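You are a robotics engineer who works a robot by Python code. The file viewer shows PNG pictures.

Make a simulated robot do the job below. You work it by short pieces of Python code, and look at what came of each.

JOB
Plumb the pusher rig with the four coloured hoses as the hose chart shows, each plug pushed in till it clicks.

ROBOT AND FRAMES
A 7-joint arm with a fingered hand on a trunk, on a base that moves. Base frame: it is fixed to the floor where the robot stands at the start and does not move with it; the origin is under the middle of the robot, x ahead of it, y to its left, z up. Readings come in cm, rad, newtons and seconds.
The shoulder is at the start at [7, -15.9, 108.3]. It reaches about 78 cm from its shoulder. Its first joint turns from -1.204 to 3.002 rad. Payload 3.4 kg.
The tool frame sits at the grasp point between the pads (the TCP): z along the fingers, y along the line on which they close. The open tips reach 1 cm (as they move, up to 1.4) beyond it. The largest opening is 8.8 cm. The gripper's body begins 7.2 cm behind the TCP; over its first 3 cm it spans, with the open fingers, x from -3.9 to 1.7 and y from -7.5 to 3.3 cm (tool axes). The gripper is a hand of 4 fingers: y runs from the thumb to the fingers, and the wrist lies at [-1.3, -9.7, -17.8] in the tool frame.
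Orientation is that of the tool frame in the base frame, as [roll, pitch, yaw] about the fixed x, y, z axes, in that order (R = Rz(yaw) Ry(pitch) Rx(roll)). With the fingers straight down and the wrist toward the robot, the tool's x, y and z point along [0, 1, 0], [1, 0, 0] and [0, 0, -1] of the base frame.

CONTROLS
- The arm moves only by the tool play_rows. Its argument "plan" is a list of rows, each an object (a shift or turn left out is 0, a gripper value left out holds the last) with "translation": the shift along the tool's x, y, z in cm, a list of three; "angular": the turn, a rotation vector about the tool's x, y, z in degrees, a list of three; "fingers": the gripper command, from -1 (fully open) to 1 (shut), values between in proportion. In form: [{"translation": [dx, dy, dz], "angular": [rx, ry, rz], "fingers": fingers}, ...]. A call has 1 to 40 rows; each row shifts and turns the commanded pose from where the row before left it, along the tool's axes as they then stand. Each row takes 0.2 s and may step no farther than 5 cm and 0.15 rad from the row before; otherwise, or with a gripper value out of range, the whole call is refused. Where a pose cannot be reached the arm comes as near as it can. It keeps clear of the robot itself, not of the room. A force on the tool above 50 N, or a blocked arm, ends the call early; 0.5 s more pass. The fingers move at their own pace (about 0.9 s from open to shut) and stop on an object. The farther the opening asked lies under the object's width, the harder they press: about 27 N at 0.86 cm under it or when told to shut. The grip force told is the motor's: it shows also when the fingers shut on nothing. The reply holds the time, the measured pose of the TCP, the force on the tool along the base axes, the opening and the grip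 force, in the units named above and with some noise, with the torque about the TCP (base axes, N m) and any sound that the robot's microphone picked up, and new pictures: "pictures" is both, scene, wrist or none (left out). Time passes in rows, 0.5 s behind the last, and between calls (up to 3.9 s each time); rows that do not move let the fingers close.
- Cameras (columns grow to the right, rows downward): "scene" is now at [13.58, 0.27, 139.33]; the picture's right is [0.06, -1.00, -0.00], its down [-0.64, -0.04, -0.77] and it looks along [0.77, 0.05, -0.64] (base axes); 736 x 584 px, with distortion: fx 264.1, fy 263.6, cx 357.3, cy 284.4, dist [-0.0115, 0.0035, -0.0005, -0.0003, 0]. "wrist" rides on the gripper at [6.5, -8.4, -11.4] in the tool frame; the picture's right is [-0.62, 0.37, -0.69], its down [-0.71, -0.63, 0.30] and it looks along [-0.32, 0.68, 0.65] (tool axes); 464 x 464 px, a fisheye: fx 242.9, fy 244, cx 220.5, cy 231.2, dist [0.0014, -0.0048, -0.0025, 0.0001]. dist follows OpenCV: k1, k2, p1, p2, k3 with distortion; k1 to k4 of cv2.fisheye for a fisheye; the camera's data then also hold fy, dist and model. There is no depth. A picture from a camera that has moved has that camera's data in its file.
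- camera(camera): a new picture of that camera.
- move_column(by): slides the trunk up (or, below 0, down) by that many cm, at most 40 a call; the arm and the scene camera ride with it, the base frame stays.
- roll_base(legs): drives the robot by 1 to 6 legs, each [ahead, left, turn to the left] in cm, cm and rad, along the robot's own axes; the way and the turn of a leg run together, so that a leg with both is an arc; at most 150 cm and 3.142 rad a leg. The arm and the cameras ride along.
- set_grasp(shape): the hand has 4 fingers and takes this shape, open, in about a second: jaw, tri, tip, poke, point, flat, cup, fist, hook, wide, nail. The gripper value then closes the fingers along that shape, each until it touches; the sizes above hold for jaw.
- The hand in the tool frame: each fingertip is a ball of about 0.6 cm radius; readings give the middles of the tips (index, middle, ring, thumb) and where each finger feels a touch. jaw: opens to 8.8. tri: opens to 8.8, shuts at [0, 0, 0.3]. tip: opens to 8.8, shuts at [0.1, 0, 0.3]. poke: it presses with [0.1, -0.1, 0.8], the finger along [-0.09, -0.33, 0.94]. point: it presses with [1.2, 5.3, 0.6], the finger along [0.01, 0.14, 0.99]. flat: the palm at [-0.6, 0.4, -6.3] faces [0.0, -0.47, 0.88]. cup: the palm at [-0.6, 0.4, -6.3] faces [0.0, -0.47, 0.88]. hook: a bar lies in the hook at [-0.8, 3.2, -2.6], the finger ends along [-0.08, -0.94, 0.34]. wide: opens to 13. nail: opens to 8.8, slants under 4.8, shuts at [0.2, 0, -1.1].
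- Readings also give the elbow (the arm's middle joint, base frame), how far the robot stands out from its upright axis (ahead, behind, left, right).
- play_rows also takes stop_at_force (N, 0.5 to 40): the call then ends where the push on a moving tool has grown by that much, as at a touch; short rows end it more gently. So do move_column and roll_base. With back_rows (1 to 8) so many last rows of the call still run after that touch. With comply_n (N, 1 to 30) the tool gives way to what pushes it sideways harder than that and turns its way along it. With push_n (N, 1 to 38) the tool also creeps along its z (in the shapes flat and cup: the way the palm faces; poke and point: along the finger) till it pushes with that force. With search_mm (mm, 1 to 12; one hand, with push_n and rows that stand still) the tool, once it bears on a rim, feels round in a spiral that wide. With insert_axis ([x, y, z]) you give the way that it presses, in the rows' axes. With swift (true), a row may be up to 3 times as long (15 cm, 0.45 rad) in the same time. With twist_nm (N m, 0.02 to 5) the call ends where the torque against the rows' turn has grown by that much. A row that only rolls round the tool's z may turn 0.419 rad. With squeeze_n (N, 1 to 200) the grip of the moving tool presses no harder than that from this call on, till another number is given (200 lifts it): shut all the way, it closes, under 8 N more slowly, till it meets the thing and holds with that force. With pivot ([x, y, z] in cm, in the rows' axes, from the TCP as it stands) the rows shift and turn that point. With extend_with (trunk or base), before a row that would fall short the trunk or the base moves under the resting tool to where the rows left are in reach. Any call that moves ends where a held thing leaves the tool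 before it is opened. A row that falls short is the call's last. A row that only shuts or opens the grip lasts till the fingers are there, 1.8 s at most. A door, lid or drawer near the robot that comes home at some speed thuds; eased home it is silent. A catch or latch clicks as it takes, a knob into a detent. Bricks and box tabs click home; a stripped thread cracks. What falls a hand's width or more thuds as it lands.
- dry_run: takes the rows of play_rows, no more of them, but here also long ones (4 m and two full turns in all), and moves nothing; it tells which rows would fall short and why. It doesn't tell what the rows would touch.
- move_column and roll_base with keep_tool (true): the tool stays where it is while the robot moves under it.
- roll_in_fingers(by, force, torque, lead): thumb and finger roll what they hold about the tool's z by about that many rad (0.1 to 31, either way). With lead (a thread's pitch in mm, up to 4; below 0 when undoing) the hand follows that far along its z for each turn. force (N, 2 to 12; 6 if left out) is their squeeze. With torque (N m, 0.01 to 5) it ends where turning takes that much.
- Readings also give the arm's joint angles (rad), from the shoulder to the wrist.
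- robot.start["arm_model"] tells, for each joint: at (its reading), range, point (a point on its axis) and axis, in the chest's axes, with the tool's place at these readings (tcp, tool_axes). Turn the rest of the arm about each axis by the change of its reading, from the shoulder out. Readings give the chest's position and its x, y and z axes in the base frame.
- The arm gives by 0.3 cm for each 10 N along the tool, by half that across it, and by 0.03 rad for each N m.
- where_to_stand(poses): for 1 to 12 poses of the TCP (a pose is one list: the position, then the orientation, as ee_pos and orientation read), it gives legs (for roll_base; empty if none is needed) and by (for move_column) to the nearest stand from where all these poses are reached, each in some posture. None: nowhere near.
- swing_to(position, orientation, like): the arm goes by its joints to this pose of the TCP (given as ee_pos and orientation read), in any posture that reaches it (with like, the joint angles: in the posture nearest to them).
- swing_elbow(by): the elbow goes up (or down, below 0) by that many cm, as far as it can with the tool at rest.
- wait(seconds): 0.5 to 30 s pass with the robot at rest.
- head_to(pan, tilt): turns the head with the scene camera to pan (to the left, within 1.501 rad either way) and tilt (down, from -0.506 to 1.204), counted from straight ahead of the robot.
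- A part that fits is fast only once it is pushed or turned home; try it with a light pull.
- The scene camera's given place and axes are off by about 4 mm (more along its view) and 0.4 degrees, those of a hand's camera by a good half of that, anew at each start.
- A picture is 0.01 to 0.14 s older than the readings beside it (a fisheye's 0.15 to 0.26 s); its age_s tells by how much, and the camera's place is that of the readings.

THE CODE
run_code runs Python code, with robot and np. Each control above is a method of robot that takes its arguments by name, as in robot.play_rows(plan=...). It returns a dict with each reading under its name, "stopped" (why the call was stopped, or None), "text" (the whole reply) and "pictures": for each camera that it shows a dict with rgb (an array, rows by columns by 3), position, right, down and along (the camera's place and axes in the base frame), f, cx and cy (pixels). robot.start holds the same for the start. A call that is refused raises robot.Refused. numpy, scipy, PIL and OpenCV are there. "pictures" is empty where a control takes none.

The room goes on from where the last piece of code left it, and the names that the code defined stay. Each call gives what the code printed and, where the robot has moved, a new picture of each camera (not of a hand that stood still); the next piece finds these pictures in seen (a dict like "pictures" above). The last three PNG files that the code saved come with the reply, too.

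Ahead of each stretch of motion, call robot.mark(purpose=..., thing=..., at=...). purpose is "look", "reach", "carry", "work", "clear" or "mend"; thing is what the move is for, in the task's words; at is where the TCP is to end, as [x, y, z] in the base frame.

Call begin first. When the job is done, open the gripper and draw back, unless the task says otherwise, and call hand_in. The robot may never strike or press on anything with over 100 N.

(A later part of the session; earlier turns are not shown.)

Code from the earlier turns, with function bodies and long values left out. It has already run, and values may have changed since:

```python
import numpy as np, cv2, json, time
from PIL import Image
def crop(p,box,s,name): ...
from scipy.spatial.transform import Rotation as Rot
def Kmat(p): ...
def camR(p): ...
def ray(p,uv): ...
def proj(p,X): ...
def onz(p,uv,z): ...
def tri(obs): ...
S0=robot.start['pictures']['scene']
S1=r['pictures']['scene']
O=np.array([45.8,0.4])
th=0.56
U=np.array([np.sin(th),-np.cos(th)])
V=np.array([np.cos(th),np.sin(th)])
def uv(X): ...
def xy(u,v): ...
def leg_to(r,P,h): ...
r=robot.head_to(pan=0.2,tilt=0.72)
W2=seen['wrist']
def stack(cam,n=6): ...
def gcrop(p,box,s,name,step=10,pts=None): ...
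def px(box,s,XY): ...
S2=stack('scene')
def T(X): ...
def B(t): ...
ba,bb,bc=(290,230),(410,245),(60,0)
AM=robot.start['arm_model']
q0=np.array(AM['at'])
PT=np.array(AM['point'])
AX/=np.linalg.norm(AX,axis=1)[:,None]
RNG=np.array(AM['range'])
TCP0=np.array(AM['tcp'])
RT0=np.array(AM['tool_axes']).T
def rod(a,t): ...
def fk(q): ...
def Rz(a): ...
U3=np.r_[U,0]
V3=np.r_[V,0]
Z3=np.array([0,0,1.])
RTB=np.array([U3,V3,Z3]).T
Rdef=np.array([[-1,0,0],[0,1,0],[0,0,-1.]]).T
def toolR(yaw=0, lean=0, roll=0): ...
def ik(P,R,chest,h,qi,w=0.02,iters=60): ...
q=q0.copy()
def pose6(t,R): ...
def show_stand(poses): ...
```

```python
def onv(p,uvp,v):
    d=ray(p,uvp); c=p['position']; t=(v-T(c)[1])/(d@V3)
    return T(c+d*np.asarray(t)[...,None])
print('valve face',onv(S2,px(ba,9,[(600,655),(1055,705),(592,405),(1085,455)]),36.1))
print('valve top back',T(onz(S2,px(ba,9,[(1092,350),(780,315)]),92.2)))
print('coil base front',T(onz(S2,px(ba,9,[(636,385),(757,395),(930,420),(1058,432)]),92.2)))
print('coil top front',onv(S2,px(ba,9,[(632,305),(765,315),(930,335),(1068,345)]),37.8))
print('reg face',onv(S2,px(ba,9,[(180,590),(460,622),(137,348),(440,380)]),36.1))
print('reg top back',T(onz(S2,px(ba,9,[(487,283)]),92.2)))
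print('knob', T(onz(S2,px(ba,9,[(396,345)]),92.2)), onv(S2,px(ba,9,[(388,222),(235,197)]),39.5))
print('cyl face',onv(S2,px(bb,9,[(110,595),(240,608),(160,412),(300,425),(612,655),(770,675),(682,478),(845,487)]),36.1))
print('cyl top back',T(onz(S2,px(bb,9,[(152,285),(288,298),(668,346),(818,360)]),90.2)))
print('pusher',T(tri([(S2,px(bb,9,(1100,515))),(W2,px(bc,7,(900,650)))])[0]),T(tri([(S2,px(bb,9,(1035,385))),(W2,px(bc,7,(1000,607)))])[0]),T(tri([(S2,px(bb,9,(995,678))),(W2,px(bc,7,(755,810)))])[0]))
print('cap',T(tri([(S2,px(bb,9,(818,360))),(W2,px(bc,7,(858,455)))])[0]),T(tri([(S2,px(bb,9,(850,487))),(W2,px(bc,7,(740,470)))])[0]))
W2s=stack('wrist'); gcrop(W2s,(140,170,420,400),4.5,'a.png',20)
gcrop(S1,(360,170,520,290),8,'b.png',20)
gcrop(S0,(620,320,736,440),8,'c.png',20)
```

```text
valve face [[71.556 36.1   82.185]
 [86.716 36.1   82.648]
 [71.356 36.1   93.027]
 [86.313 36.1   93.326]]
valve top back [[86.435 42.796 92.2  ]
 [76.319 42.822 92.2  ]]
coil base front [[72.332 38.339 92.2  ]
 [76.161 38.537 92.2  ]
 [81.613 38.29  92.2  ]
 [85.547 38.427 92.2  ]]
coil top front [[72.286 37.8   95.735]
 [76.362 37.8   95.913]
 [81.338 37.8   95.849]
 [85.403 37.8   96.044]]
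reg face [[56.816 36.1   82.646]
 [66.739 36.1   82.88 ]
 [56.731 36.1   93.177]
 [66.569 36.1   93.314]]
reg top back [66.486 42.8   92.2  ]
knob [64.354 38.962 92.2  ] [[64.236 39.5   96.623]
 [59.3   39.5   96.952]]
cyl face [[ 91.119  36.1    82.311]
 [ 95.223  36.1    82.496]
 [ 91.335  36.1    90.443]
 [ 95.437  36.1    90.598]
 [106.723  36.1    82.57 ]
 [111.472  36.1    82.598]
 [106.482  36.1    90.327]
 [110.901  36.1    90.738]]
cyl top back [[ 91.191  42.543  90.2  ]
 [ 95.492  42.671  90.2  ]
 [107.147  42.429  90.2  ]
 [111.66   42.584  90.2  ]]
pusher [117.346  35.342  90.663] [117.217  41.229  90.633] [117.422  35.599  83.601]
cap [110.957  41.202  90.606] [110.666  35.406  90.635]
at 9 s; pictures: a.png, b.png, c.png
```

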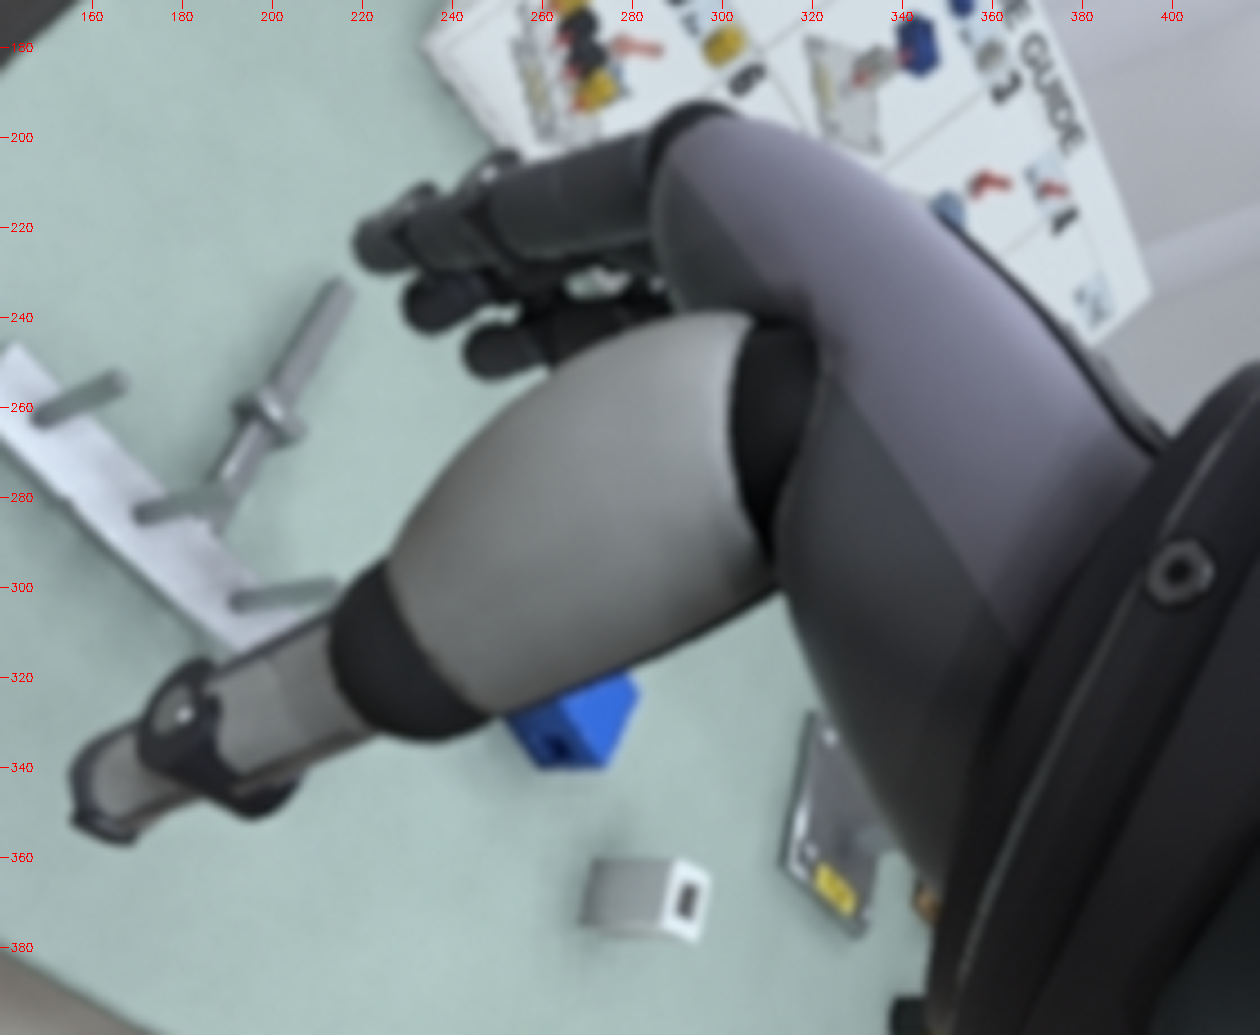

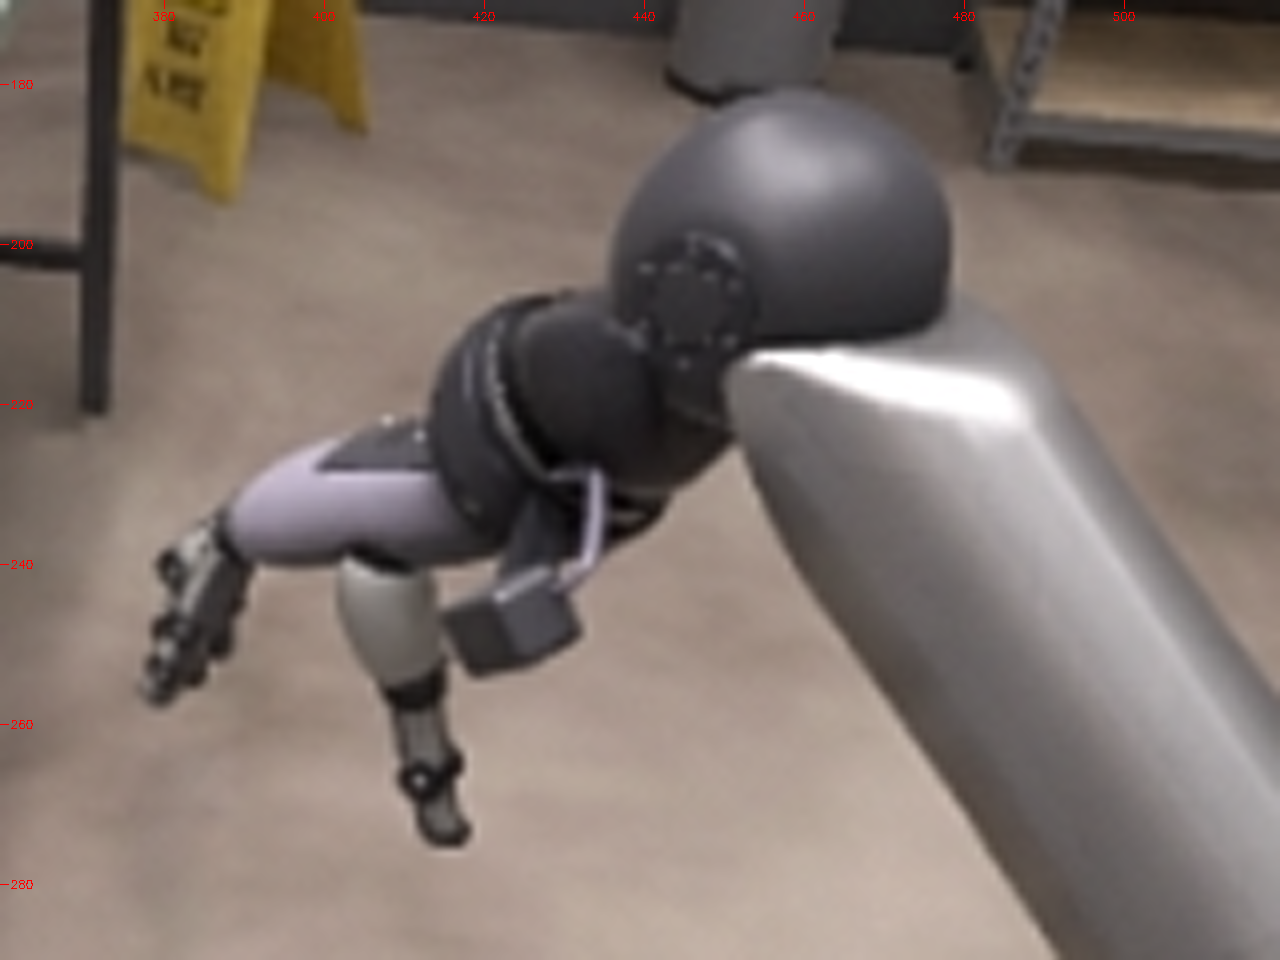

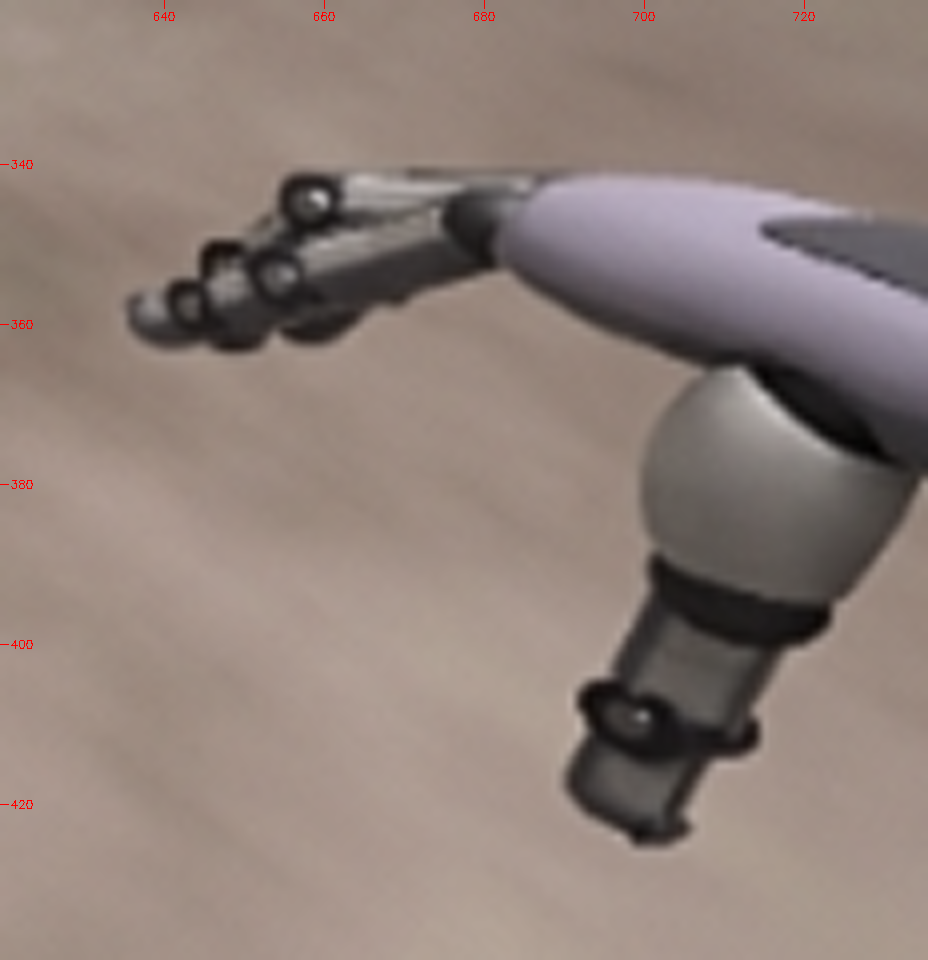

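```python
def tool_of(r): return np.array(r['ee_pos'],float),Rot.from_euler('xyz',r['orientation']).as_matrix()
WR=np.array([-1.258,-9.688,-17.778]); A7=np.array([0,0.602,0.799])
def line(a,b,ra,rb,n):
    return [(*(np.array(a)+(np.array(b)-np.array(a))*t),ra+(rb-ra)*t) for t in np.linspace(0,1,n)]
def disc(c,ax,R,rs,n=16):
    e1=np.array([1.,0,0]); e2=np.cross(ax,e1)
    return [(*(c+(R-rs)*(np.cos(a)*e1+np.sin(a)*e2)),rs) for a in np.linspace(0,2*np.pi,n,endpoint=False)]
HAND=[(*WR,4.7)]+[(*(WR+A7*6),4.2)]+disc(WR+A7*8.0,A7,4.4,1.0)+[(6.5+0.4,-8.4-0.8,-11.4-0.8,2.2)]+line((6.5,-9,-12.5),(2,-8,-13),1.2,1.2,3)
for x in (0.2,-1.1,-2.4): HAND+=line((x,-3.2,-9.8),(x,2.0,-6.6),1.6,1.3,5)
HAND+=line((0,-2.8,-6.5),(0,-3.3,-4.0),1.5,1.3,3)
HAND=np.array(HAND)
def arm_spheres(pts):
    return np.array(line(pts[1],pts[3],5.5,4.8,7)+line(pts[3],pts[4],4.8,4.5,3)+line(pts[4],pts[5],4.5,4.3,6))
def overlay(p,P,R,box,s,name,extra=None):
    x0,y0,x1,y1=box
    im=cv2.resize(np.ascontiguousarray(p['rgb'][y0:y1,x0:x1]),None,fx=s,fy=s,interpolation=cv2.INTER_CUBIC)
    S=np.c_[HAND[:,:3]@R.T+P,HAND[:,3]]
    if extra is not None: S=np.vstack([S,extra])
    for c in S:
        d=c[:3]-p['position']; L=np.linalg.norm(d); d/=L
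        if L<=c[3]: continue
        e1=np.cross(d,[0,0,1.]); e1/=np.linalg.norm(e1); e2=np.cross(d,e1); a=np.linspace(0,2*np.pi,30)[:,None]
        q=(proj(p,c[:3]+c[3]*(np.cos(a)*e1+np.sin(a)*e2))-[x0,y0]+0.5)*s
        cv2.polylines(im,[q.astype(np.int32)],True,(0,255,0),1)
    Image.fromarray(im).save(name)
P,R=tool_of(robot.start)
pts=fk(q0)[2]+np.array(robot.start['chest position'])
overlay(S1,P,R,(360,170,520,290),8,'a.png',arm_spheres(pts))
overlay(S1,P,R,(280,160,640,584),2.4,'b.png',arm_spheres(pts))
```

```text
at 9 s; pictures: a.png, b.png
```

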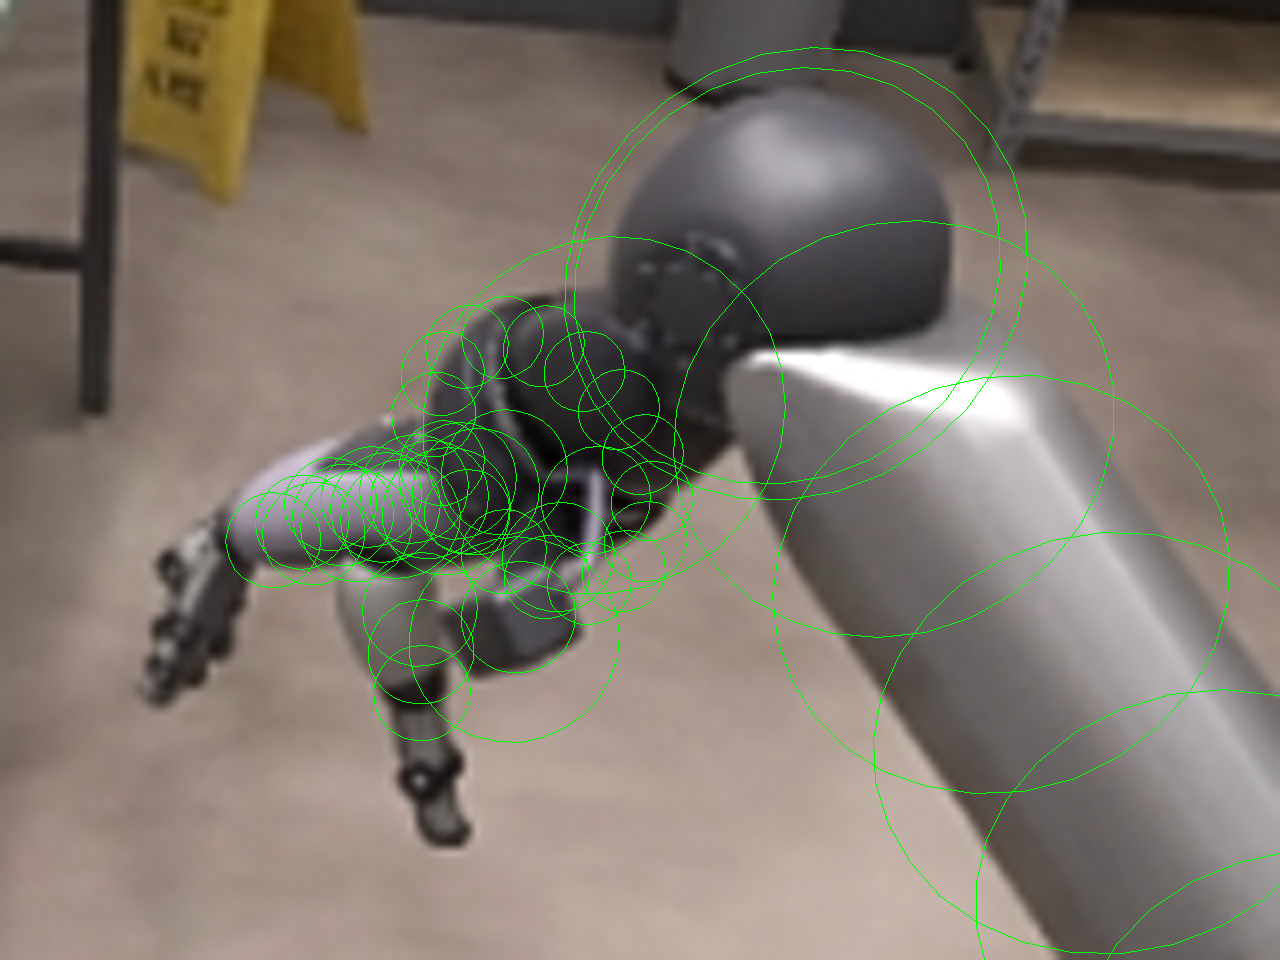

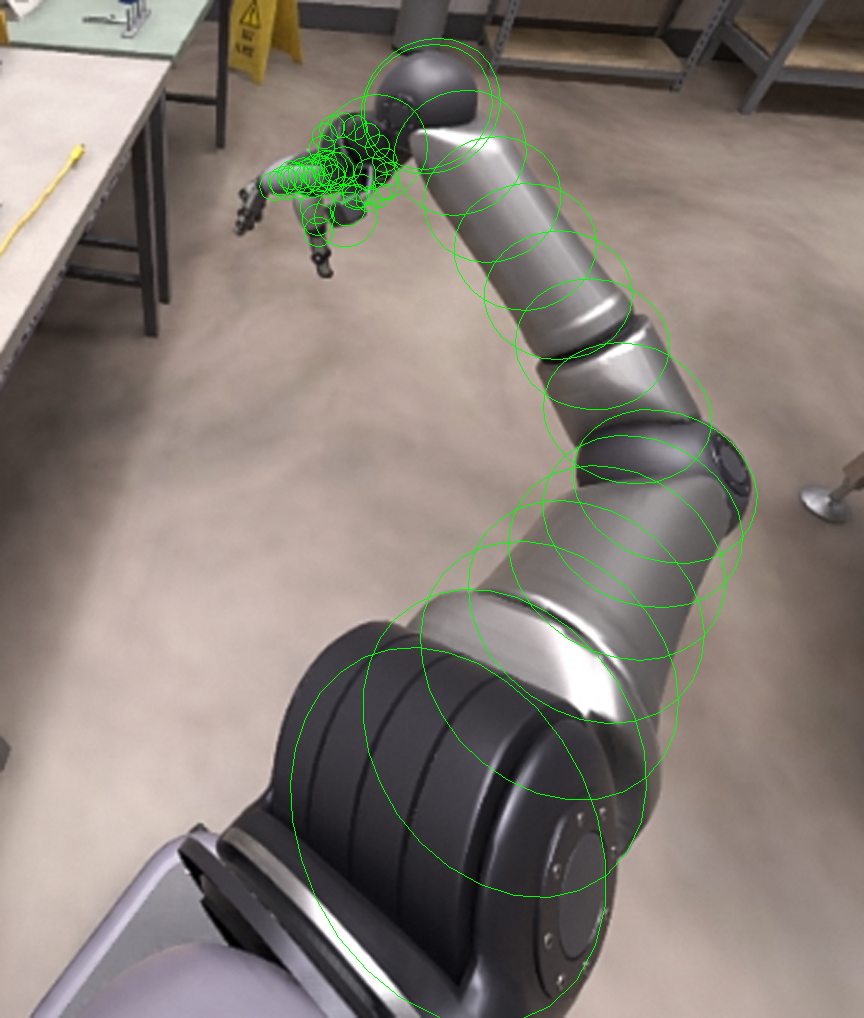

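```python
HAND=[(*WR,3.8)]+[(*(WR+A7*5),3.5)]+disc(WR+A7*8.0,A7,4.0,1.0)+[(6.5+0.3,-8.4-0.6,-11.4-0.6,1.8)]+line((6.5,-9,-12.5),(2,-8,-13),1.0,1.0,3)
for x in (0.3,-1.1,-2.4): HAND+=line((x,-3.0,-10.2),(x,2.0,-7.0),1.5,1.5,5)
HAND+=line((0,-2.8,-6.8),(0,-3.2,-4.2),1.5,1.3,3)+line((0,-3.2,-4),(0,-1.9,-0.8),0.9,0.75,4)
for x in (0.5,-0.9): HAND+=line((x,2.5,-6.5),(x,3.3,-3),0.8,0.8,4)+line((x,3.3,-3),(x,1.9,-0.6),0.8,0.7,4)
HAND+=[(-2.6,0.5,-4.5,1.2)]
HAND=np.array(HAND)
def arm_spheres(pts):
    return np.array(line(pts[1],pts[3],6.2,4.8,7)+line(pts[3],pts[4],4.8,4.0,3)+line(pts[4],pts[5],4.0,3.6,6))
ZT=82.2
BOX={'table':((0,0,78),(120.5,67,ZT)),'table2':((122,0,78),(240,67,ZT)),'blower':((44,36,ZT),(52.3,43,94)),'reg':((56.6,36,ZT),(66.8,42.5,93.3)),'regtop':((57,37.5,93),(66.2,41.5,97.5)),
 'valve':((71.3,36,ZT),(86.6,42.5,93.3)),'coils':((72.2,37.4,93),(85.6,41.6,96.6)),'cyl':((91,35.8,ZT),(111.2,42.3,90.7)),'pusher':((116,35.3,83),(117.6,42,90.7)),'wall':((-50,70,0),(250,90,250)),
 'chart2':((128,38,ZT),(175,60,112))}
for n,u in dict(MAIN=59.2,AUX=64.2,IN=73.8,A=78.8,B=83.8,PUSH=93.3,PULL=108.5).items(): BOX['f'+n]=((u-1,34.3,85.6),(u+1,36,87.6))
def dbox(S,lo,hi): return np.linalg.norm(np.maximum(np.maximum(np.array(lo)-S[:,:3],S[:,:3]-np.array(hi)),0),axis=1)-S[:,3]
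CH0=np.array([40.5,12.2,ZT]); CHd=np.array([0,15.05,26.5]); CHL=np.linalg.norm(CHd); CHd/=CHL; CHn=np.cross([1,0,0],CHd)
def clear(Sb,skip=()):
    S=np.c_[T(Sb[:,:3]),Sb[:,3]]; o={}
    for n,(lo,hi) in BOX.items():
        if n not in skip: d=dbox(S,lo,hi); o[n]=(d.min(),int(d.argmin()))
    L=S[:,:3]-CH0; C=np.c_[L[:,0],L@CHd,L@CHn,S[:,3]]
    d=dbox(C,(-20.9,0,-0.1),(20.9,CHL,0.5)); o['chart']=(d.min(),int(d.argmin()))
    return o
def hand_s(P,R): return np.c_[HAND[:,:3]@R.T+P,HAND[:,3]]
def worst(o,n=3): return [(k,round(float(v[0]),1),v[1]) for k,v in sorted(o.items(),key=lambda kv:kv[1][0])[:n]]
for lean in (0,8,15):
  for roll in (0,15,25,35,45):
    R=toolR(90,lean,roll)
    print(lean,roll,'pre',worst({'chart':clear(hand_s(B([48.5,30.5,86.6]),R))['chart']},1),'in',worst(clear(hand_s(B([48.5,32.7,86.6]),R)),3))
for lean in (0,8,15):
  for roll in (0,-10,-20):
    print('green',lean,roll,worst(clear(hand_s(B([111.3,48,83.2]),toolR(10,lean,roll)),('table',)),3))
```

```text
0 0 pre [('chart', 0.0, 18)] in [('blower', -0.6, 36), ('regtop', 1.4, 12), ('chart', 1.9, 18)]
0 15 pre [('chart', 1.4, 18)] in [('blower', -0.6, 36), ('regtop', -0.2, 11), ('reg', 0.2, 13)]
0 25 pre [('chart', 2.4, 18)] in [('reg', -1.0, 12), ('blower', -0.6, 36), ('regtop', -0.5, 10)]
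0 35 pre [('chart', 3.8, 18)] in [('reg', -1.3, 1), ('blower', -0.6, 36), ('regtop', -0.5, 10)]
0 45 pre [('chart', 5.2, 18)] in [('reg', -1.5, 0), ('blower', -0.6, 36), ('fMAIN', -0.2, 14)]
8 0 pre [('chart', -0.9, 18)] in [('blower', 0.2, 60), ('chart', 1.0, 18), ('regtop', 2.5, 12)]
8 15 pre [('chart', 0.5, 18)] in [('blower', 0.2, 60), ('reg', 1.2, 12), ('regtop', 1.3, 10)]
8 25 pre [('chart', 1.5, 18)] in [('blower', 0.2, 60), ('reg', 0.2, 11), ('regtop', 1.2, 10)]
8 35 pre [('chart', 2.7, 18)] in [('reg', -0.3, 10), ('blower', 0.2, 60), ('regtop', 1.2, 10)]
8 45 pre [('chart', 4.0, 18)] in [('reg', -0.3, 10), ('blower', 0.2, 60), ('fMAIN', 0.2, 13)]
15 0 pre [('chart', -1.7, 0)] in [('chart', 0.2, 0), ('blower', 0.8, 60), ('regtop', 3.6, 12)]
15 15 pre [('chart', -0.1, 18)] in [('blower', 0.8, 60), ('chart', 1.8, 0), ('reg', 2.2, 12)]
15 25 pre [('chart', 0.9, 18)] in [('blower', 0.8, 60), ('reg', 1.5, 11), ('regtop', 2.6, 10)]
15 35 pre [('chart', 2.0, 18)] in [('blower', 0.8, 60), ('reg', 1.2, 10), ('fMAIN', 2.6, 13)]
15 45 pre [('chart', 3.2, 18)] in [('blower', 0.8, 60), ('fMAIN', 1.1, 13), ('reg', 1.1, 10)]
green 0 0 [('cyl', 1.3, 39), ('pusher', 1.5, 13), ('fPULL', 6.2, 18)]
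green 0 -10 [('cyl', 2.1, 39), ('pusher', 2.8, 13), ('fPULL', 8.2, 18)]
green 0 -20 [('cyl', 2.9, 39), ('pusher', 4.4, 13), ('table2', 8.7, 60)]
green 8 0 [('cyl', 1.1, 15), ('pusher', 2.4, 12), ('fPULL', 5.6, 18)]
green 8 -10 [('cyl', 1.9, 39), ('pusher', 3.6, 13), ('fPULL', 7.5, 18)]
green 8 -20 [('cyl', 2.7, 39), ('pusher', 5.1, 13), ('fPULL', 9.2, 39)]
green 15 0 [('cyl', 0.5, 18), ('pusher', 3.3, 12), ('fPULL', 5.2, 18)]
green 15 -10 [('cyl', 1.8, 39), ('pusher', 4.4, 13), ('fPULL', 7.0, 18)]
green 15 -20 [('cyl', 2.6, 39), ('pusher', 5.6, 39), ('fPULL', 8.9, 18)]
at 9 s; pictures: none, as the robot has not moved
```

```python
POS={'green':([111.3,48,83.2],(10,15,-10)),'red':([88,63,83.2],(8,15,0)),'blue':([66.7,63.3,83.2],(0,15,0)),'yel':([77,5.4,83.2],(-4,15,0)),
 'AIR':([48.5,32.7,86.6],(90,15,38)),'MAIN':([59.2,32.7,86.6],(90,15,0)),'B':([83.8,32.7,86.6],(90,15,0)),'PULL':([108.4,32.7,86.6],(90,15,0)),'tail':([100,15,83.2],(0,15,0))}
def evalstand(u0,v0,phi,cz,names=POS):
    ch=B([u0,v0,cz]); h=th+np.radians(phi); out={}
    for n in names:
        t,a=POS[n]; P=B(t); R=toolR(*a)
        q,ep,er,pts=ik(P,R,ch,h,q0,iters=80)
        m=np.minimum(q-RNG[:,0],RNG[:,1]-q)
        out[n]=(round(ep,1),round(er,2),q.round(2),T(pts[3]).round(0),worst(clear(arm_spheres(pts)),1))
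    return out
for st in [(72,-15,30,115),(76,-15,45,115),(80,-17,60,115),(68,-12,20,115)]:
    print(st)
    for n,v in evalstand(*st).items(): print('  ',n,*v)
```

```text
(72, -15, 30, 115)
   green 0.0 0.0 [ 2.62  1.76  0.31  1.11 -1.78 -0.79 -0.21] [106.  13. 110.] [('cyl', 7.8, 15)]
   red 0.0 0.0 [ 1.56  0.81  0.68  0.65 -1.29 -0.47  0.31] [ 88.  26. 113.] [('coils', 5.4, 13)]
   blue 3.0 0.03 [ 1.43  0.33  0.76  0.35 -1.44 -0.78  0.75] [ 75.  26. 109.] [('regtop', 3.1, 13)]
   yel 30.1 1.01 [ 2.95  2.54 -1.73  2.49 -2.84 -1.99  2.5 ] [96.  1. 91.] [('table', 4.0, 6)]
   AIR 16.5 0.31 [ 2.95  2.55 -0.28  1.93 -1.9  -0.66 -0.91] [96.  5. 91.] [('table', 2.0, 15)]
   MAIN 0.0 0.0 [ 2.05  0.94  0.61  2.04 -2.09 -0.31  0.28] [ 92.  24. 121.] [('chart', 4.9, 15)]
   B 0.0 0.0 [ 2.39  2.2   0.72  2.06 -1.57 -1.13 -1.18] [107.   3. 103.] [('coils', 10.0, 15)]
   PULL 0.0 0.0 [ 2.41  2.26  1.11  1.34 -1.42 -1.63 -1.9 ] [107.   2. 102.] [('chart2', 9.6, 15)]
   tail 4.1 0.19 [ 1.39  2.55  0.81  2.49 -2.84 -0.69  0.94] [108. -11. 117.] [('table', 13.1, 15)]
(76, -15, 45, 115)
   green 0.0 0.0 [ 2.44  2.21  1.02  1.24 -2.19 -1.08 -0.31] [105.  12. 103.] [('cyl', 7.6, 14)]
   red 0.0 0.0 [ 1.82  1.11  0.38  0.9  -1.47 -0.41  0.6 ] [ 90.  28. 116.] [('coils', 6.4, 13)]
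   blue 0.1 0.0 [ 1.37  0.5   0.8   0.2  -1.38 -0.81  0.67] [ 73.  27. 108.] [('regtop', 3.6, 12)]
   yel 24.4 0.82 [ 2.95  2.44 -1.59  2.49 -2.84 -1.99  2.6 ] [97.  9. 92.] [('table', 5.4, 6)]
   AIR 7.9 0.15 [ 2.95  2.55 -0.1   1.92 -1.93 -0.52 -0.83] [94. 11. 92.] [('table', 3.5, 9)]
   MAIN 0.0 0.0 [ 2.27  1.22  0.38  2.12 -2.2  -0.4   0.35] [ 93.  26. 120.] [('chart', 4.9, 15)]
   B 0.0 0.0 [ 2.25  2.51  0.98  2.14 -1.64 -1.22 -1.17] [106.   3. 101.] [('coils', 10.0, 15)]
   PULL 0.0 0.0 [ 2.3   2.54  1.42  1.42 -1.5  -1.72 -1.88] [106.   3. 101.] [('chart2', 9.6, 15)]
   tail 7.1 0.41 [ 1.21  2.55  0.69  2.49 -2.84 -0.73  1.26] [109.  -2. 121.] [('table', 11.9, 15)]
(80, -17, 60, 115)
   green 0.0 0.0 [ 2.37  2.39  1.33  1.17 -2.29 -1.13 -0.4 ] [103.  12. 101.] [('cyl', 7.3, 13)]
   red 7.3 0.18 [ 2.95  1.84 -0.01  0.83 -2.21 -0.8   0.33] [ 94.  24. 107.] [('coils', 3.1, 13)]
   blue 1.4 0.02 [ 1.26  0.71  0.68  0.05 -1.03 -0.8   0.54] [ 72.  25. 106.] [('regtop', 2.6, 12)]
   yel 15.0 0.46 [ 2.95  2.17 -1.29  2.49 -2.84 -1.99  2.54] [95. 17. 97.] [('table', 7.1, 14)]
   AIR 0.0 0.0 [ 2.9   2.1  -0.08  1.86 -2.03 -0.09 -0.36] [ 94.  21. 100.] [('reg', 3.2, 15)]
   MAIN 0.0 0.0 [ 2.44  1.83  0.45  2.09 -2.06 -0.77 -0.13] [ 97.  23. 109.] [('chart', 4.9, 15)]
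   B 0.0 0.0 [ 1.76  2.54  1.16  2.1  -1.38 -0.85 -1.22] [109.   5. 110.] [('coils', 10.0, 15)]
   PULL 7.4 0.15 [ 2.45  2.55  1.76  1.4  -1.77 -1.93 -1.9 ] [103.   9.  99.] [('chart2', 10.1, 15)]
   tail 9.2 0.63 [ 0.97  2.55  0.61  2.49 -2.84 -0.91  1.83] [107.   5. 126.] [('table', 12.7, 15)]
(68, -12, 20, 115)
   green 0.0 0.0 [ 2.14  1.35  0.29  1.1  -1.2  -0.49 -0.32] [103.  16. 117.] [('cyl', 7.8, 15)]
   red 0.0 0.0 [ 1.61  0.71  0.67  0.77 -1.41 -0.45  0.39] [ 89.  27. 114.] [('coils', 5.7, 13)]
   blue 0.8 0.01 [ 1.35  0.08  0.86  0.09 -1.44 -0.8   0.56] [ 71.  25. 107.] [('regtop', 2.8, 12)]
   yel 33.9 1.14 [ 2.95  2.55 -1.99  2.49 -2.84 -1.99  2.65] [95. -1. 91.] [('table', 4.2, 6)]
   AIR 16.7 0.33 [ 2.95  2.55 -0.39  2.   -1.9  -0.72 -0.94] [95.  3. 91.] [('table', 2.3, 9)]
   MAIN 0.0 0.0 [ 2.    0.84  0.67  2.1  -2.15 -0.31  0.31] [ 92.  25. 121.] [('chart', 4.9, 15)]
   B 0.0 0.0 [ 2.45  2.09  0.59  2.08 -1.51 -1.1  -1.24] [106.   3. 104.] [('coils', 10.0, 15)]
   PULL 0.0 0.0 [ 2.48  2.12  0.92  1.29 -1.34 -1.61 -1.96] [106.   3. 104.] [('chart2', 9.6, 15)]
   tail 3.2 0.12 [ 1.41  2.55  0.85  2.49 -2.84 -0.59  0.76] [104. -15. 117.] [('table', 13.8, 15)]
at 9 s; pictures: none, as the robot has not moved
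```

```python
def ik2(P,R,chest,h,qi,iters=40,elz=None):
    Rc=Rz(h); p=Rc.T@(P-chest); Rr=Rc.T@R; q=np.array(qi,float)
    for it in range(iters):
        pp,RR,pts,axs=fk(q)
        e=np.r_[(p-pp)/30,Rot.from_matrix(Rr@RR.T).as_rotvec()]
        if np.linalg.norm(e)<2e-4: return q,True,pts@Rc.T+chest
        J=np.vstack([np.cross(axs,pp-pts).T/30,axs.T])
        dq=J.T@np.linalg.solve(J@J.T+2e-4*np.eye(6),e)
        dq*=min(1,0.3/max(np.abs(dq).max(),1e-9)); q=q+dq
    return q,False,pts@Rc.T+chest
def family(P,R,chest,h,qi=q0,n=28,st=0.15):
    q,ok,pts=ik2(P,R,chest,h,qi,80)
    if not ok: return []
    out=[(q,pts)]
    for sg in (1,-1):
        qq=q.copy(); prev=None; o=[]
        for k in range(n):
            pp,RR,pt,axs=fk(qq); J=np.vstack([np.cross(axs,pp-pt).T/30,axs.T]); nv=np.linalg.svd(J)[2][-1]
            if prev is None: nv=nv*sg*np.sign(nv[2] if abs(nv[2])>1e-6 else 1)
            elif nv@prev<0: nv=-nv
            prev=nv; qq,ok,pts2=ik2(P,R,chest,h,qq+st*nv,10)
            if not ok: break
            o.append((qq,pts2))
        out=out+o if sg==1 else o[::-1]+out
    return out
def marg(q): return np.minimum(q-RNG[:,0],RNG[:,1]-q).min()
def best(t,a,st):
    u0,v0,phi,cz=st; F=family(B(t),toolR(*a),B([u0,v0,cz]),th+np.radians(phi))
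    G=[(q,pts) for q,pts in F if marg(q)>0.05 and q[5]<-0.2]
    G=[(q,pts,min(v[0] for v in clear(arm_spheres(pts)).values())) for q,pts in G]
    G=[g for g in G if g[2]>1.5]
    if not G: return None
    g=max(G,key=lambda g:min(marg(g[0]),0.5)+0.05*min(g[2],5)+0.3*min(-g[0][5],0.7))
    return len(G),g[0].round(2),round(marg(g[0]),2),round(g[2],1),'elbow z',round(min(x[1][3][2] for x in G)),round(max(x[1][3][2] for x in G))
t0=time.time()
for st in [(85,-22,35,112),(80,-22,35,120),(76,-14,45,118),(72,-13,35,118)]:
    print(st)
    for n,(t,a) in POS.items(): print('  ',n,best(t,a,st))
print(time.time()-t0)
d=robot.dry_run(plan=[{"translation":[5,0,-5]}]); print(d)
```

```text
(85, -22, 35, 112)
   green (48, array([ 1.68,  0.43, -1.07,  1.11,  1.64, -0.73, -1.36]), np.float64(0.83), np.float64(7.8), 'elbow z', 108, 120)
   red None
   blue None
   yel None
   AIR None
   MAIN (28, array([ 1.07,  0.75,  2.03,  1.54, -1.98, -0.97, -0.34]), np.float64(0.54), np.float64(4.9), 'elbow z', 97, 126)
   B (25, array([ 2.45,  1.58,  0.43,  1.92, -1.39, -0.68, -0.84]), np.float64(0.51), np.float64(10.0), 'elbow z', 108, 112)
   PULL (33, array([ 1.97,  2.05,  1.13,  1.56, -1.11, -1.19, -1.63]), np.float64(0.52), np.float64(9.6), 'elbow z', 94, 126)
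   tail None
(80, -22, 35, 120)
   green None
   red None
   blue None
   yel None
   AIR None
   MAIN None
   B (31, array([ 2.43,  1.64,  0.23,  1.79, -1.23, -0.53, -1.19]), np.float64(0.54), np.float64(10.0), 'elbow z', 101, 119)
   PULL (33, array([ 0.37,  1.79,  1.79,  1.27,  0.03, -0.91, -2.48]), np.float64(0.52), np.float64(9.6), 'elbow z', 101, 126)
   tail None
(76, -14, 45, 118)
   green (26, array([ 1.94,  2.05,  0.91,  1.23, -1.84, -0.71, -0.12]), np.float64(0.52), np.float64(7.8), 'elbow z', 99, 122)
   red (28, array([ 0.8 ,  1.24,  2.03,  0.91, -2.16, -0.69,  0.52]), np.float64(0.53), np.float64(5.1), 'elbow z', 109, 119)
   blue None
   yel None
   AIR None
   MAIN (25, array([ 0.58,  1.35,  2.15,  2.1 , -2.22, -0.68,  0.02]), np.float64(0.41), np.float64(4.9), 'elbow z', 110, 125)
   B (27, array([ 1.47,  2.19,  1.12,  2.13, -1.22, -0.53, -1.32]), np.float64(0.37), np.float64(10.0), 'elbow z', 105, 130)
   PULL (17, array([ 1.02,  2.18,  1.06,  1.41, -0.04, -0.99, -2.61]), np.float64(0.39), np.float64(9.6), 'elbow z', 110, 127)
   tail None
(72, -13, 35, 118)
   green (32, array([ 2.22,  1.9 ,  0.67,  1.16, -1.81, -0.73, -0.21]), np.float64(0.66), np.float64(7.8), 'elbow z', 102, 122)
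   red (29, array([ 1.05,  1.11,  1.75,  0.87, -2.11, -0.67,  0.47]), np.float64(0.75), np.float64(4.9), 'elbow z', 107, 118)
   blue (42, array([ 1.39,  0.33,  0.41,  0.28, -1.07, -0.7 ,  0.74]), np.float64(0.25), np.float64(4.7), 'elbow z', 109, 111)
   yel None
   AIR None
   MAIN (24, array([ 0.8 ,  1.25,  1.93,  2.11, -2.18, -0.7 , -0.07]), np.float64(0.4), np.float64(4.9), 'elbow z', 106, 125)
   B (29, array([ 1.8 ,  2.14,  0.95,  2.1 , -1.36, -0.75, -1.3 ]), np.float64(0.41), np.float64(10.0), 'elbow z', 102, 129)
   PULL (27, array([ 1.1 ,  2.06,  1.17,  1.34, -0.24, -1.06, -2.49]), np.float64(0.51), np.float64(9.6), 'elbow z', 99, 126)
   tail None
6.250796794891357
{'stopped': None, 'text': 'every row is in reach\nfingertips at the last pose, as now bent (base frame): [[120.7, -101.7, 104.8], [121.6, -102.9, 104.7], [122.3, -104.1, 105.0], [112.5, -107.3, 104.9]]', 'every row is in reach': '', 'fingertips at the last pose, as now bent (base frame)': [[120.7, -101.7, 104.8], [121.6, -102.9, 104.7], [122.3, -104.1, 105.0], [112.5, -107.3, 104.9]], 'pictures': {}}
at 9 s; pictures: scene, wrist
```

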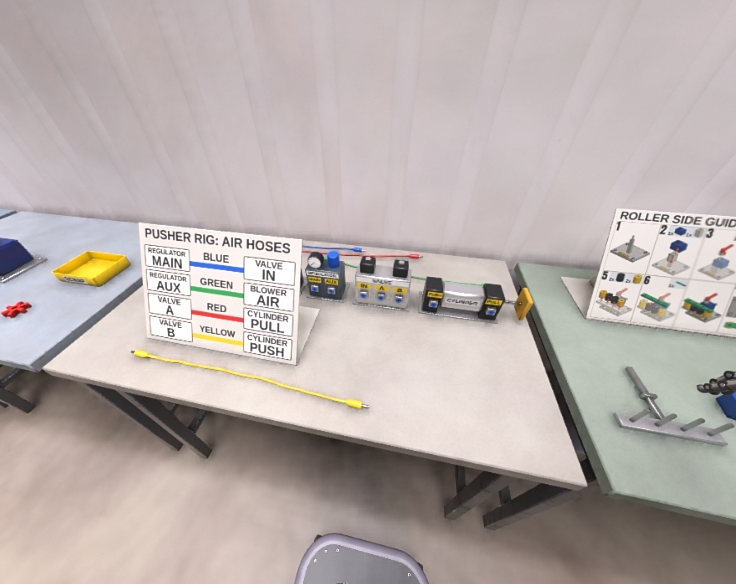

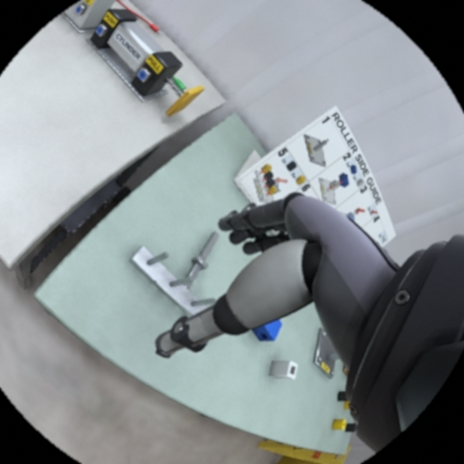

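```python
def fam(t,a,st,show=4):
    u0,v0,phi,cz=st; out=[]
    for qi in (q0,np.r_[q0[:4],q0[4]+np.pi,-q0[5],q0[6]+np.pi]):
        F=family(B(t),toolR(*a),B([u0,v0,cz]),th+np.radians(phi),qi,n=36)
        for q,pts in F:
            q=q.copy()
            for j in (2,4,6): q[j]=(q[j]+np.pi)%(2*np.pi)-np.pi
            if marg(q)>0.05:
                c=min(v[0] for v in clear(arm_spheres(pts)).values())
                if c>1.5: out.append((q,pts,c))
    if not out: print('     none'); return
    out.sort(key=lambda g:(g[0][4]>0,g[1][3][2]))
    for i in np.linspace(0,len(out)-1,show).astype(int):
        q,pts,c=out[i]; print('     ',q.round(2),round(marg(q),2),round(c,1),T(pts[3]).round(0))
for st in [(85,-22,35,108),(78,-24,15,108),(85,-20,55,108)]:
    print(st)
    for n in ('green','AIR','tail'): print('  ',n); fam(*POS[n],st,6)
```

```text
(85, -22, 35, 108)
   green
      [ 0.69  0.58 -2.35  1.16 -0.09  1.49  2.48] 0.22 4.0 [99. 15. 92.]
      [ 1.62  1.5   1.3   1.16 -1.79 -0.93  0.11] 1.07 7.8 [114.  13. 108.]
      [ 2.51  1.3   0.07  1.16 -1.45 -0.7   0.12] 0.45 7.8 [112.  14. 113.]
      [ 2.39  0.93 -0.38  1.16 -0.56 -0.4  -0.24] 0.58 7.8 [105.  16. 118.]
      [ 1.74  0.38 -1.17  1.16  1.62 -0.81 -1.34] 0.79 7.8 [ 90.  20. 111.]
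      [ 2.28  0.79 -0.53  1.16  0.04 -0.36 -0.63] 0.69 7.8 [102.  18. 118.]
   AIR
      [ 0.73  0.47  2.48  1.4  -1.87 -0.51 -0.73] 0.09 3.2 [92. 15. 90.]
      [ 1.3   0.69  1.54  1.4  -0.46 -0.02 -1.5 ] 1.02 3.2 [ 94.  20. 102.]
      [ 1.55  0.65  1.16  1.4  -1.53  0.19 -0.2 ] 1.05 3.2 [ 92.  21. 106.]
      [0.73 0.47 2.48 1.4  1.27 0.51 2.42] 0.09 3.2 [92. 15. 90.]
      [1.3  0.69 1.54 1.4  2.69 0.01 1.64] 0.18 3.2 [ 94.  20. 102.]
      [ 2.   -0.02  0.01  1.4   2.21 -0.92 -2.87] 0.14 3.2 [ 78.  14. 117.]
   tail
     none
(78, -24, 15, 108)
   green
      [ 1.28  0.47 -2.5   0.35 -0.4   1.1   2.44] 0.07 7.5 [ 99.  13. 103.]
      [ 1.42  0.4  -1.67  0.35 -1.24  0.99  2.33] 0.32 7.8 [ 98.  14. 105.]
      [ 1.61  0.69  0.67  0.35 -0.75 -0.81 -0.47] 0.31 7.8 [101.  13. 107.]
      [1.3  0.71 2.32 0.35 0.93 1.04 2.7 ] 0.25 7.8 [102.  13. 104.]
      [ 1.51  0.4  -1.27  0.35  1.48 -0.91 -0.83] 0.32 7.8 [ 98.  14. 106.]
      [ 1.66  0.58 -0.02  0.35  0.02 -0.77 -0.62] 0.31 7.8 [100.  14. 107.]
   AIR
      [ 0.82  0.12  2.46  1.17 -1.7  -0.69 -1.09] 0.1 3.2 [87.  9. 91.]
      [ 1.33  0.35  1.5   1.17 -0.24 -0.24 -1.75] 0.75 3.2 [ 91.  14. 101.]
      [ 1.79  0.09  0.61  1.17 -1.62  0.58  0.37] 0.49 3.2 [ 85.  14. 112.]
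      [1.08 0.31 1.94 1.17 2.   0.39 1.96] 0.63 3.2 [91. 12. 96.]
      [ 1.54  0.29  1.13  1.17  0.79 -0.3  -2.49] 0.51 3.2 [ 90.  15. 106.]
      [ 1.91 -0.26  0.07  1.17  2.01 -0.92 -2.67] 0.14 3.2 [ 77.  10. 114.]
   tail
     none
(85, -20, 55, 108)
   green
      [ 2.88  2.28  1.25  1.29 -2.65 -1.47 -0.42] 0.09 4.6 [104.  14.  92.]
      [ 1.66  2.06  1.35  1.29 -1.83 -0.95  0.01] 0.51 7.8 [112.  12. 107.]
      [ 0.43  2.04  1.74  1.29 -0.99 -0.44 -0.11] 0.53 7.8 [106.  16. 118.]
      [-0.09  2.1   1.87  1.29 -0.11 -0.31 -0.69] 0.47 7.8 [101.  19. 120.]
      [0.19 2.06 1.8  1.29 2.46 0.36 2.85] 0.15 7.8 [104.  17. 119.]
      [-0.29  2.13  1.9   1.29  0.34 -0.32 -1.02] 0.43 7.8 [ 99.  20. 120.]
   AIR
      [ 0.51  1.12  2.45  1.75 -2.21 -0.19  0.03] 0.11 3.2 [95. 22. 97.]
      [ 1.17  1.25  1.62  1.75 -0.68  0.14 -1.25] 0.77 3.2 [ 94.  24. 104.]
      [ 2.13  0.91  0.3   1.75 -1.11  0.59 -0.32] 0.77 3.2 [ 87.  24. 115.]
      [ 0.71  1.2   2.19  1.75  0.51  0.12 -2.59] 0.38 3.2 [ 95.  23. 100.]
      [ 1.43  1.24  1.3   1.75  2.2  -0.2   2.23] 0.66 3.2 [ 94.  24. 106.]
      [ 2.11  0.14 -0.34  1.75  2.36 -1.2  -2.92] 0.08 2.4 [ 71.  15. 120.]
   tail
     none
at 9 s; pictures: none, as the robot has not moved
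```

```python
print('chart2 corner',T(onz(S2,[(587,318),(561,278)],82.2)))
print('items',T(onz(S2,[(630,370),(620,425),(725,405)],84)))
robot.mark(purpose="reach",thing="green hose",at=B([122,29,100]).round(1).tolist())
leg=leg_to(r,xy(86,-21),th+np.radians(14)); print(leg)
r=robot.roll_base(legs=[leg]); S3a=r['pictures']['scene']
def brief(r):
    P,R=tool_of(r); x,y,h=r['robot x, y, heading']
    print('t',r['time_s'],'stop',r['stopped'],'| TCP',T(P).round(2),'F(u,v,z)',(RTB.T@np.array(r['ft_force'])).round(1),'M',(RTB.T@np.array(r['moment'])).round(2),'open',r['opening'],'grip',r['grip_force'])
    print('  q',r['joint angles'],'elbow',T(r['elbow']).round(0),'base',uv([x,y]).round(1),round(np.degrees(h-th),1),'chest z',r['chest position'][2])
    known=('time_s','ee_pos','orientation','ft_force','moment','opening','grip_force','shape','joint angles','elbow','trunk travel','robot x, y','stands out','chest ','head pan')
    for l in r['text'].split('\n'):
        if not l.startswith(known): print('  ',l)
brief(r)
r=robot.set_grasp(shape='tri'); brief(r)
```

```text
chart2 corner [[137.797  41.882  82.2  ]
 [137.357  60.04   82.2  ]]
items [[138.549  24.096  84.   ]
 [129.606  10.185  84.   ]
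 [153.261  18.605  84.   ]]
[11.641749518806247, -3.6440324337703975, 0.25634609527920615]
t 10.6 stop None | TCP [123.12  27.27  99.87] F(u,v,z) [-0.  -0.4  0.2] M [0.02 0.03 0.01] open 8.77 grip 0.0
  q [2.539, 1.913, 1.185, 1.792, -1.693, -1.517, -0.096] elbow [127.  -7. 102.] base [ 86.  -20.8] 14.0 chest z 108.3
   fingertips: [[0.56, 4.91, 0.15], [-0.98, 4.98, 0.28], [-2.34, 4.95, -0.05], [0.07, -4.96, 0.07]]
t 11.5 stop None | TCP [123.13  27.21  99.92] F(u,v,z) [-0.  -0.6 -0.7] M [ 0.02  0.03 -0.01] open 8.63 grip 0.0
  q [2.539, 1.913, 1.185, 1.794, -1.693, -1.517, -0.096] elbow [127.  -7. 102.] base [ 86.  -20.8] 14.0 chest z 108.3
   fingertips: [[0.7, 4.91, 0.19], [-0.79, 4.98, 0.38], [-2.11, -0.55, -4.07], [0.07, -4.96, 0.07]]
at 11 s; pictures: scene, wrist
```

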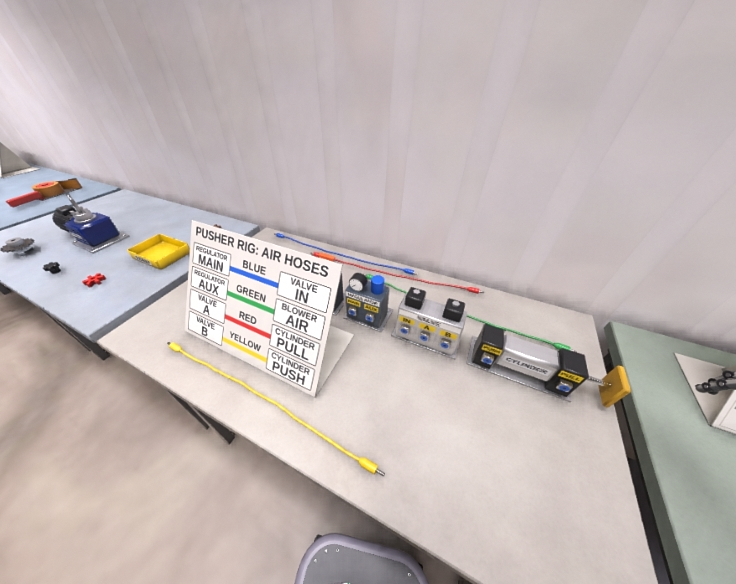

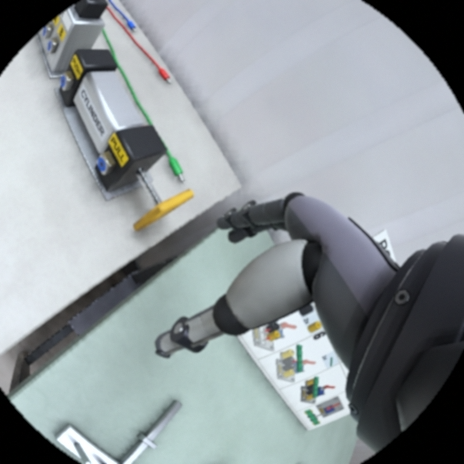

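```python
S3=stack('scene'); W3=stack('wrist')
gcrop(S3,(300,240,440,345),9,'a.png')
gcrop(S3,(460,310,640,420),7,'b.png')
gcrop(W3,(40,20,220,235),5,'c.png')
```

```text
at 11 s; pictures: a.png, b.png, c.png
```

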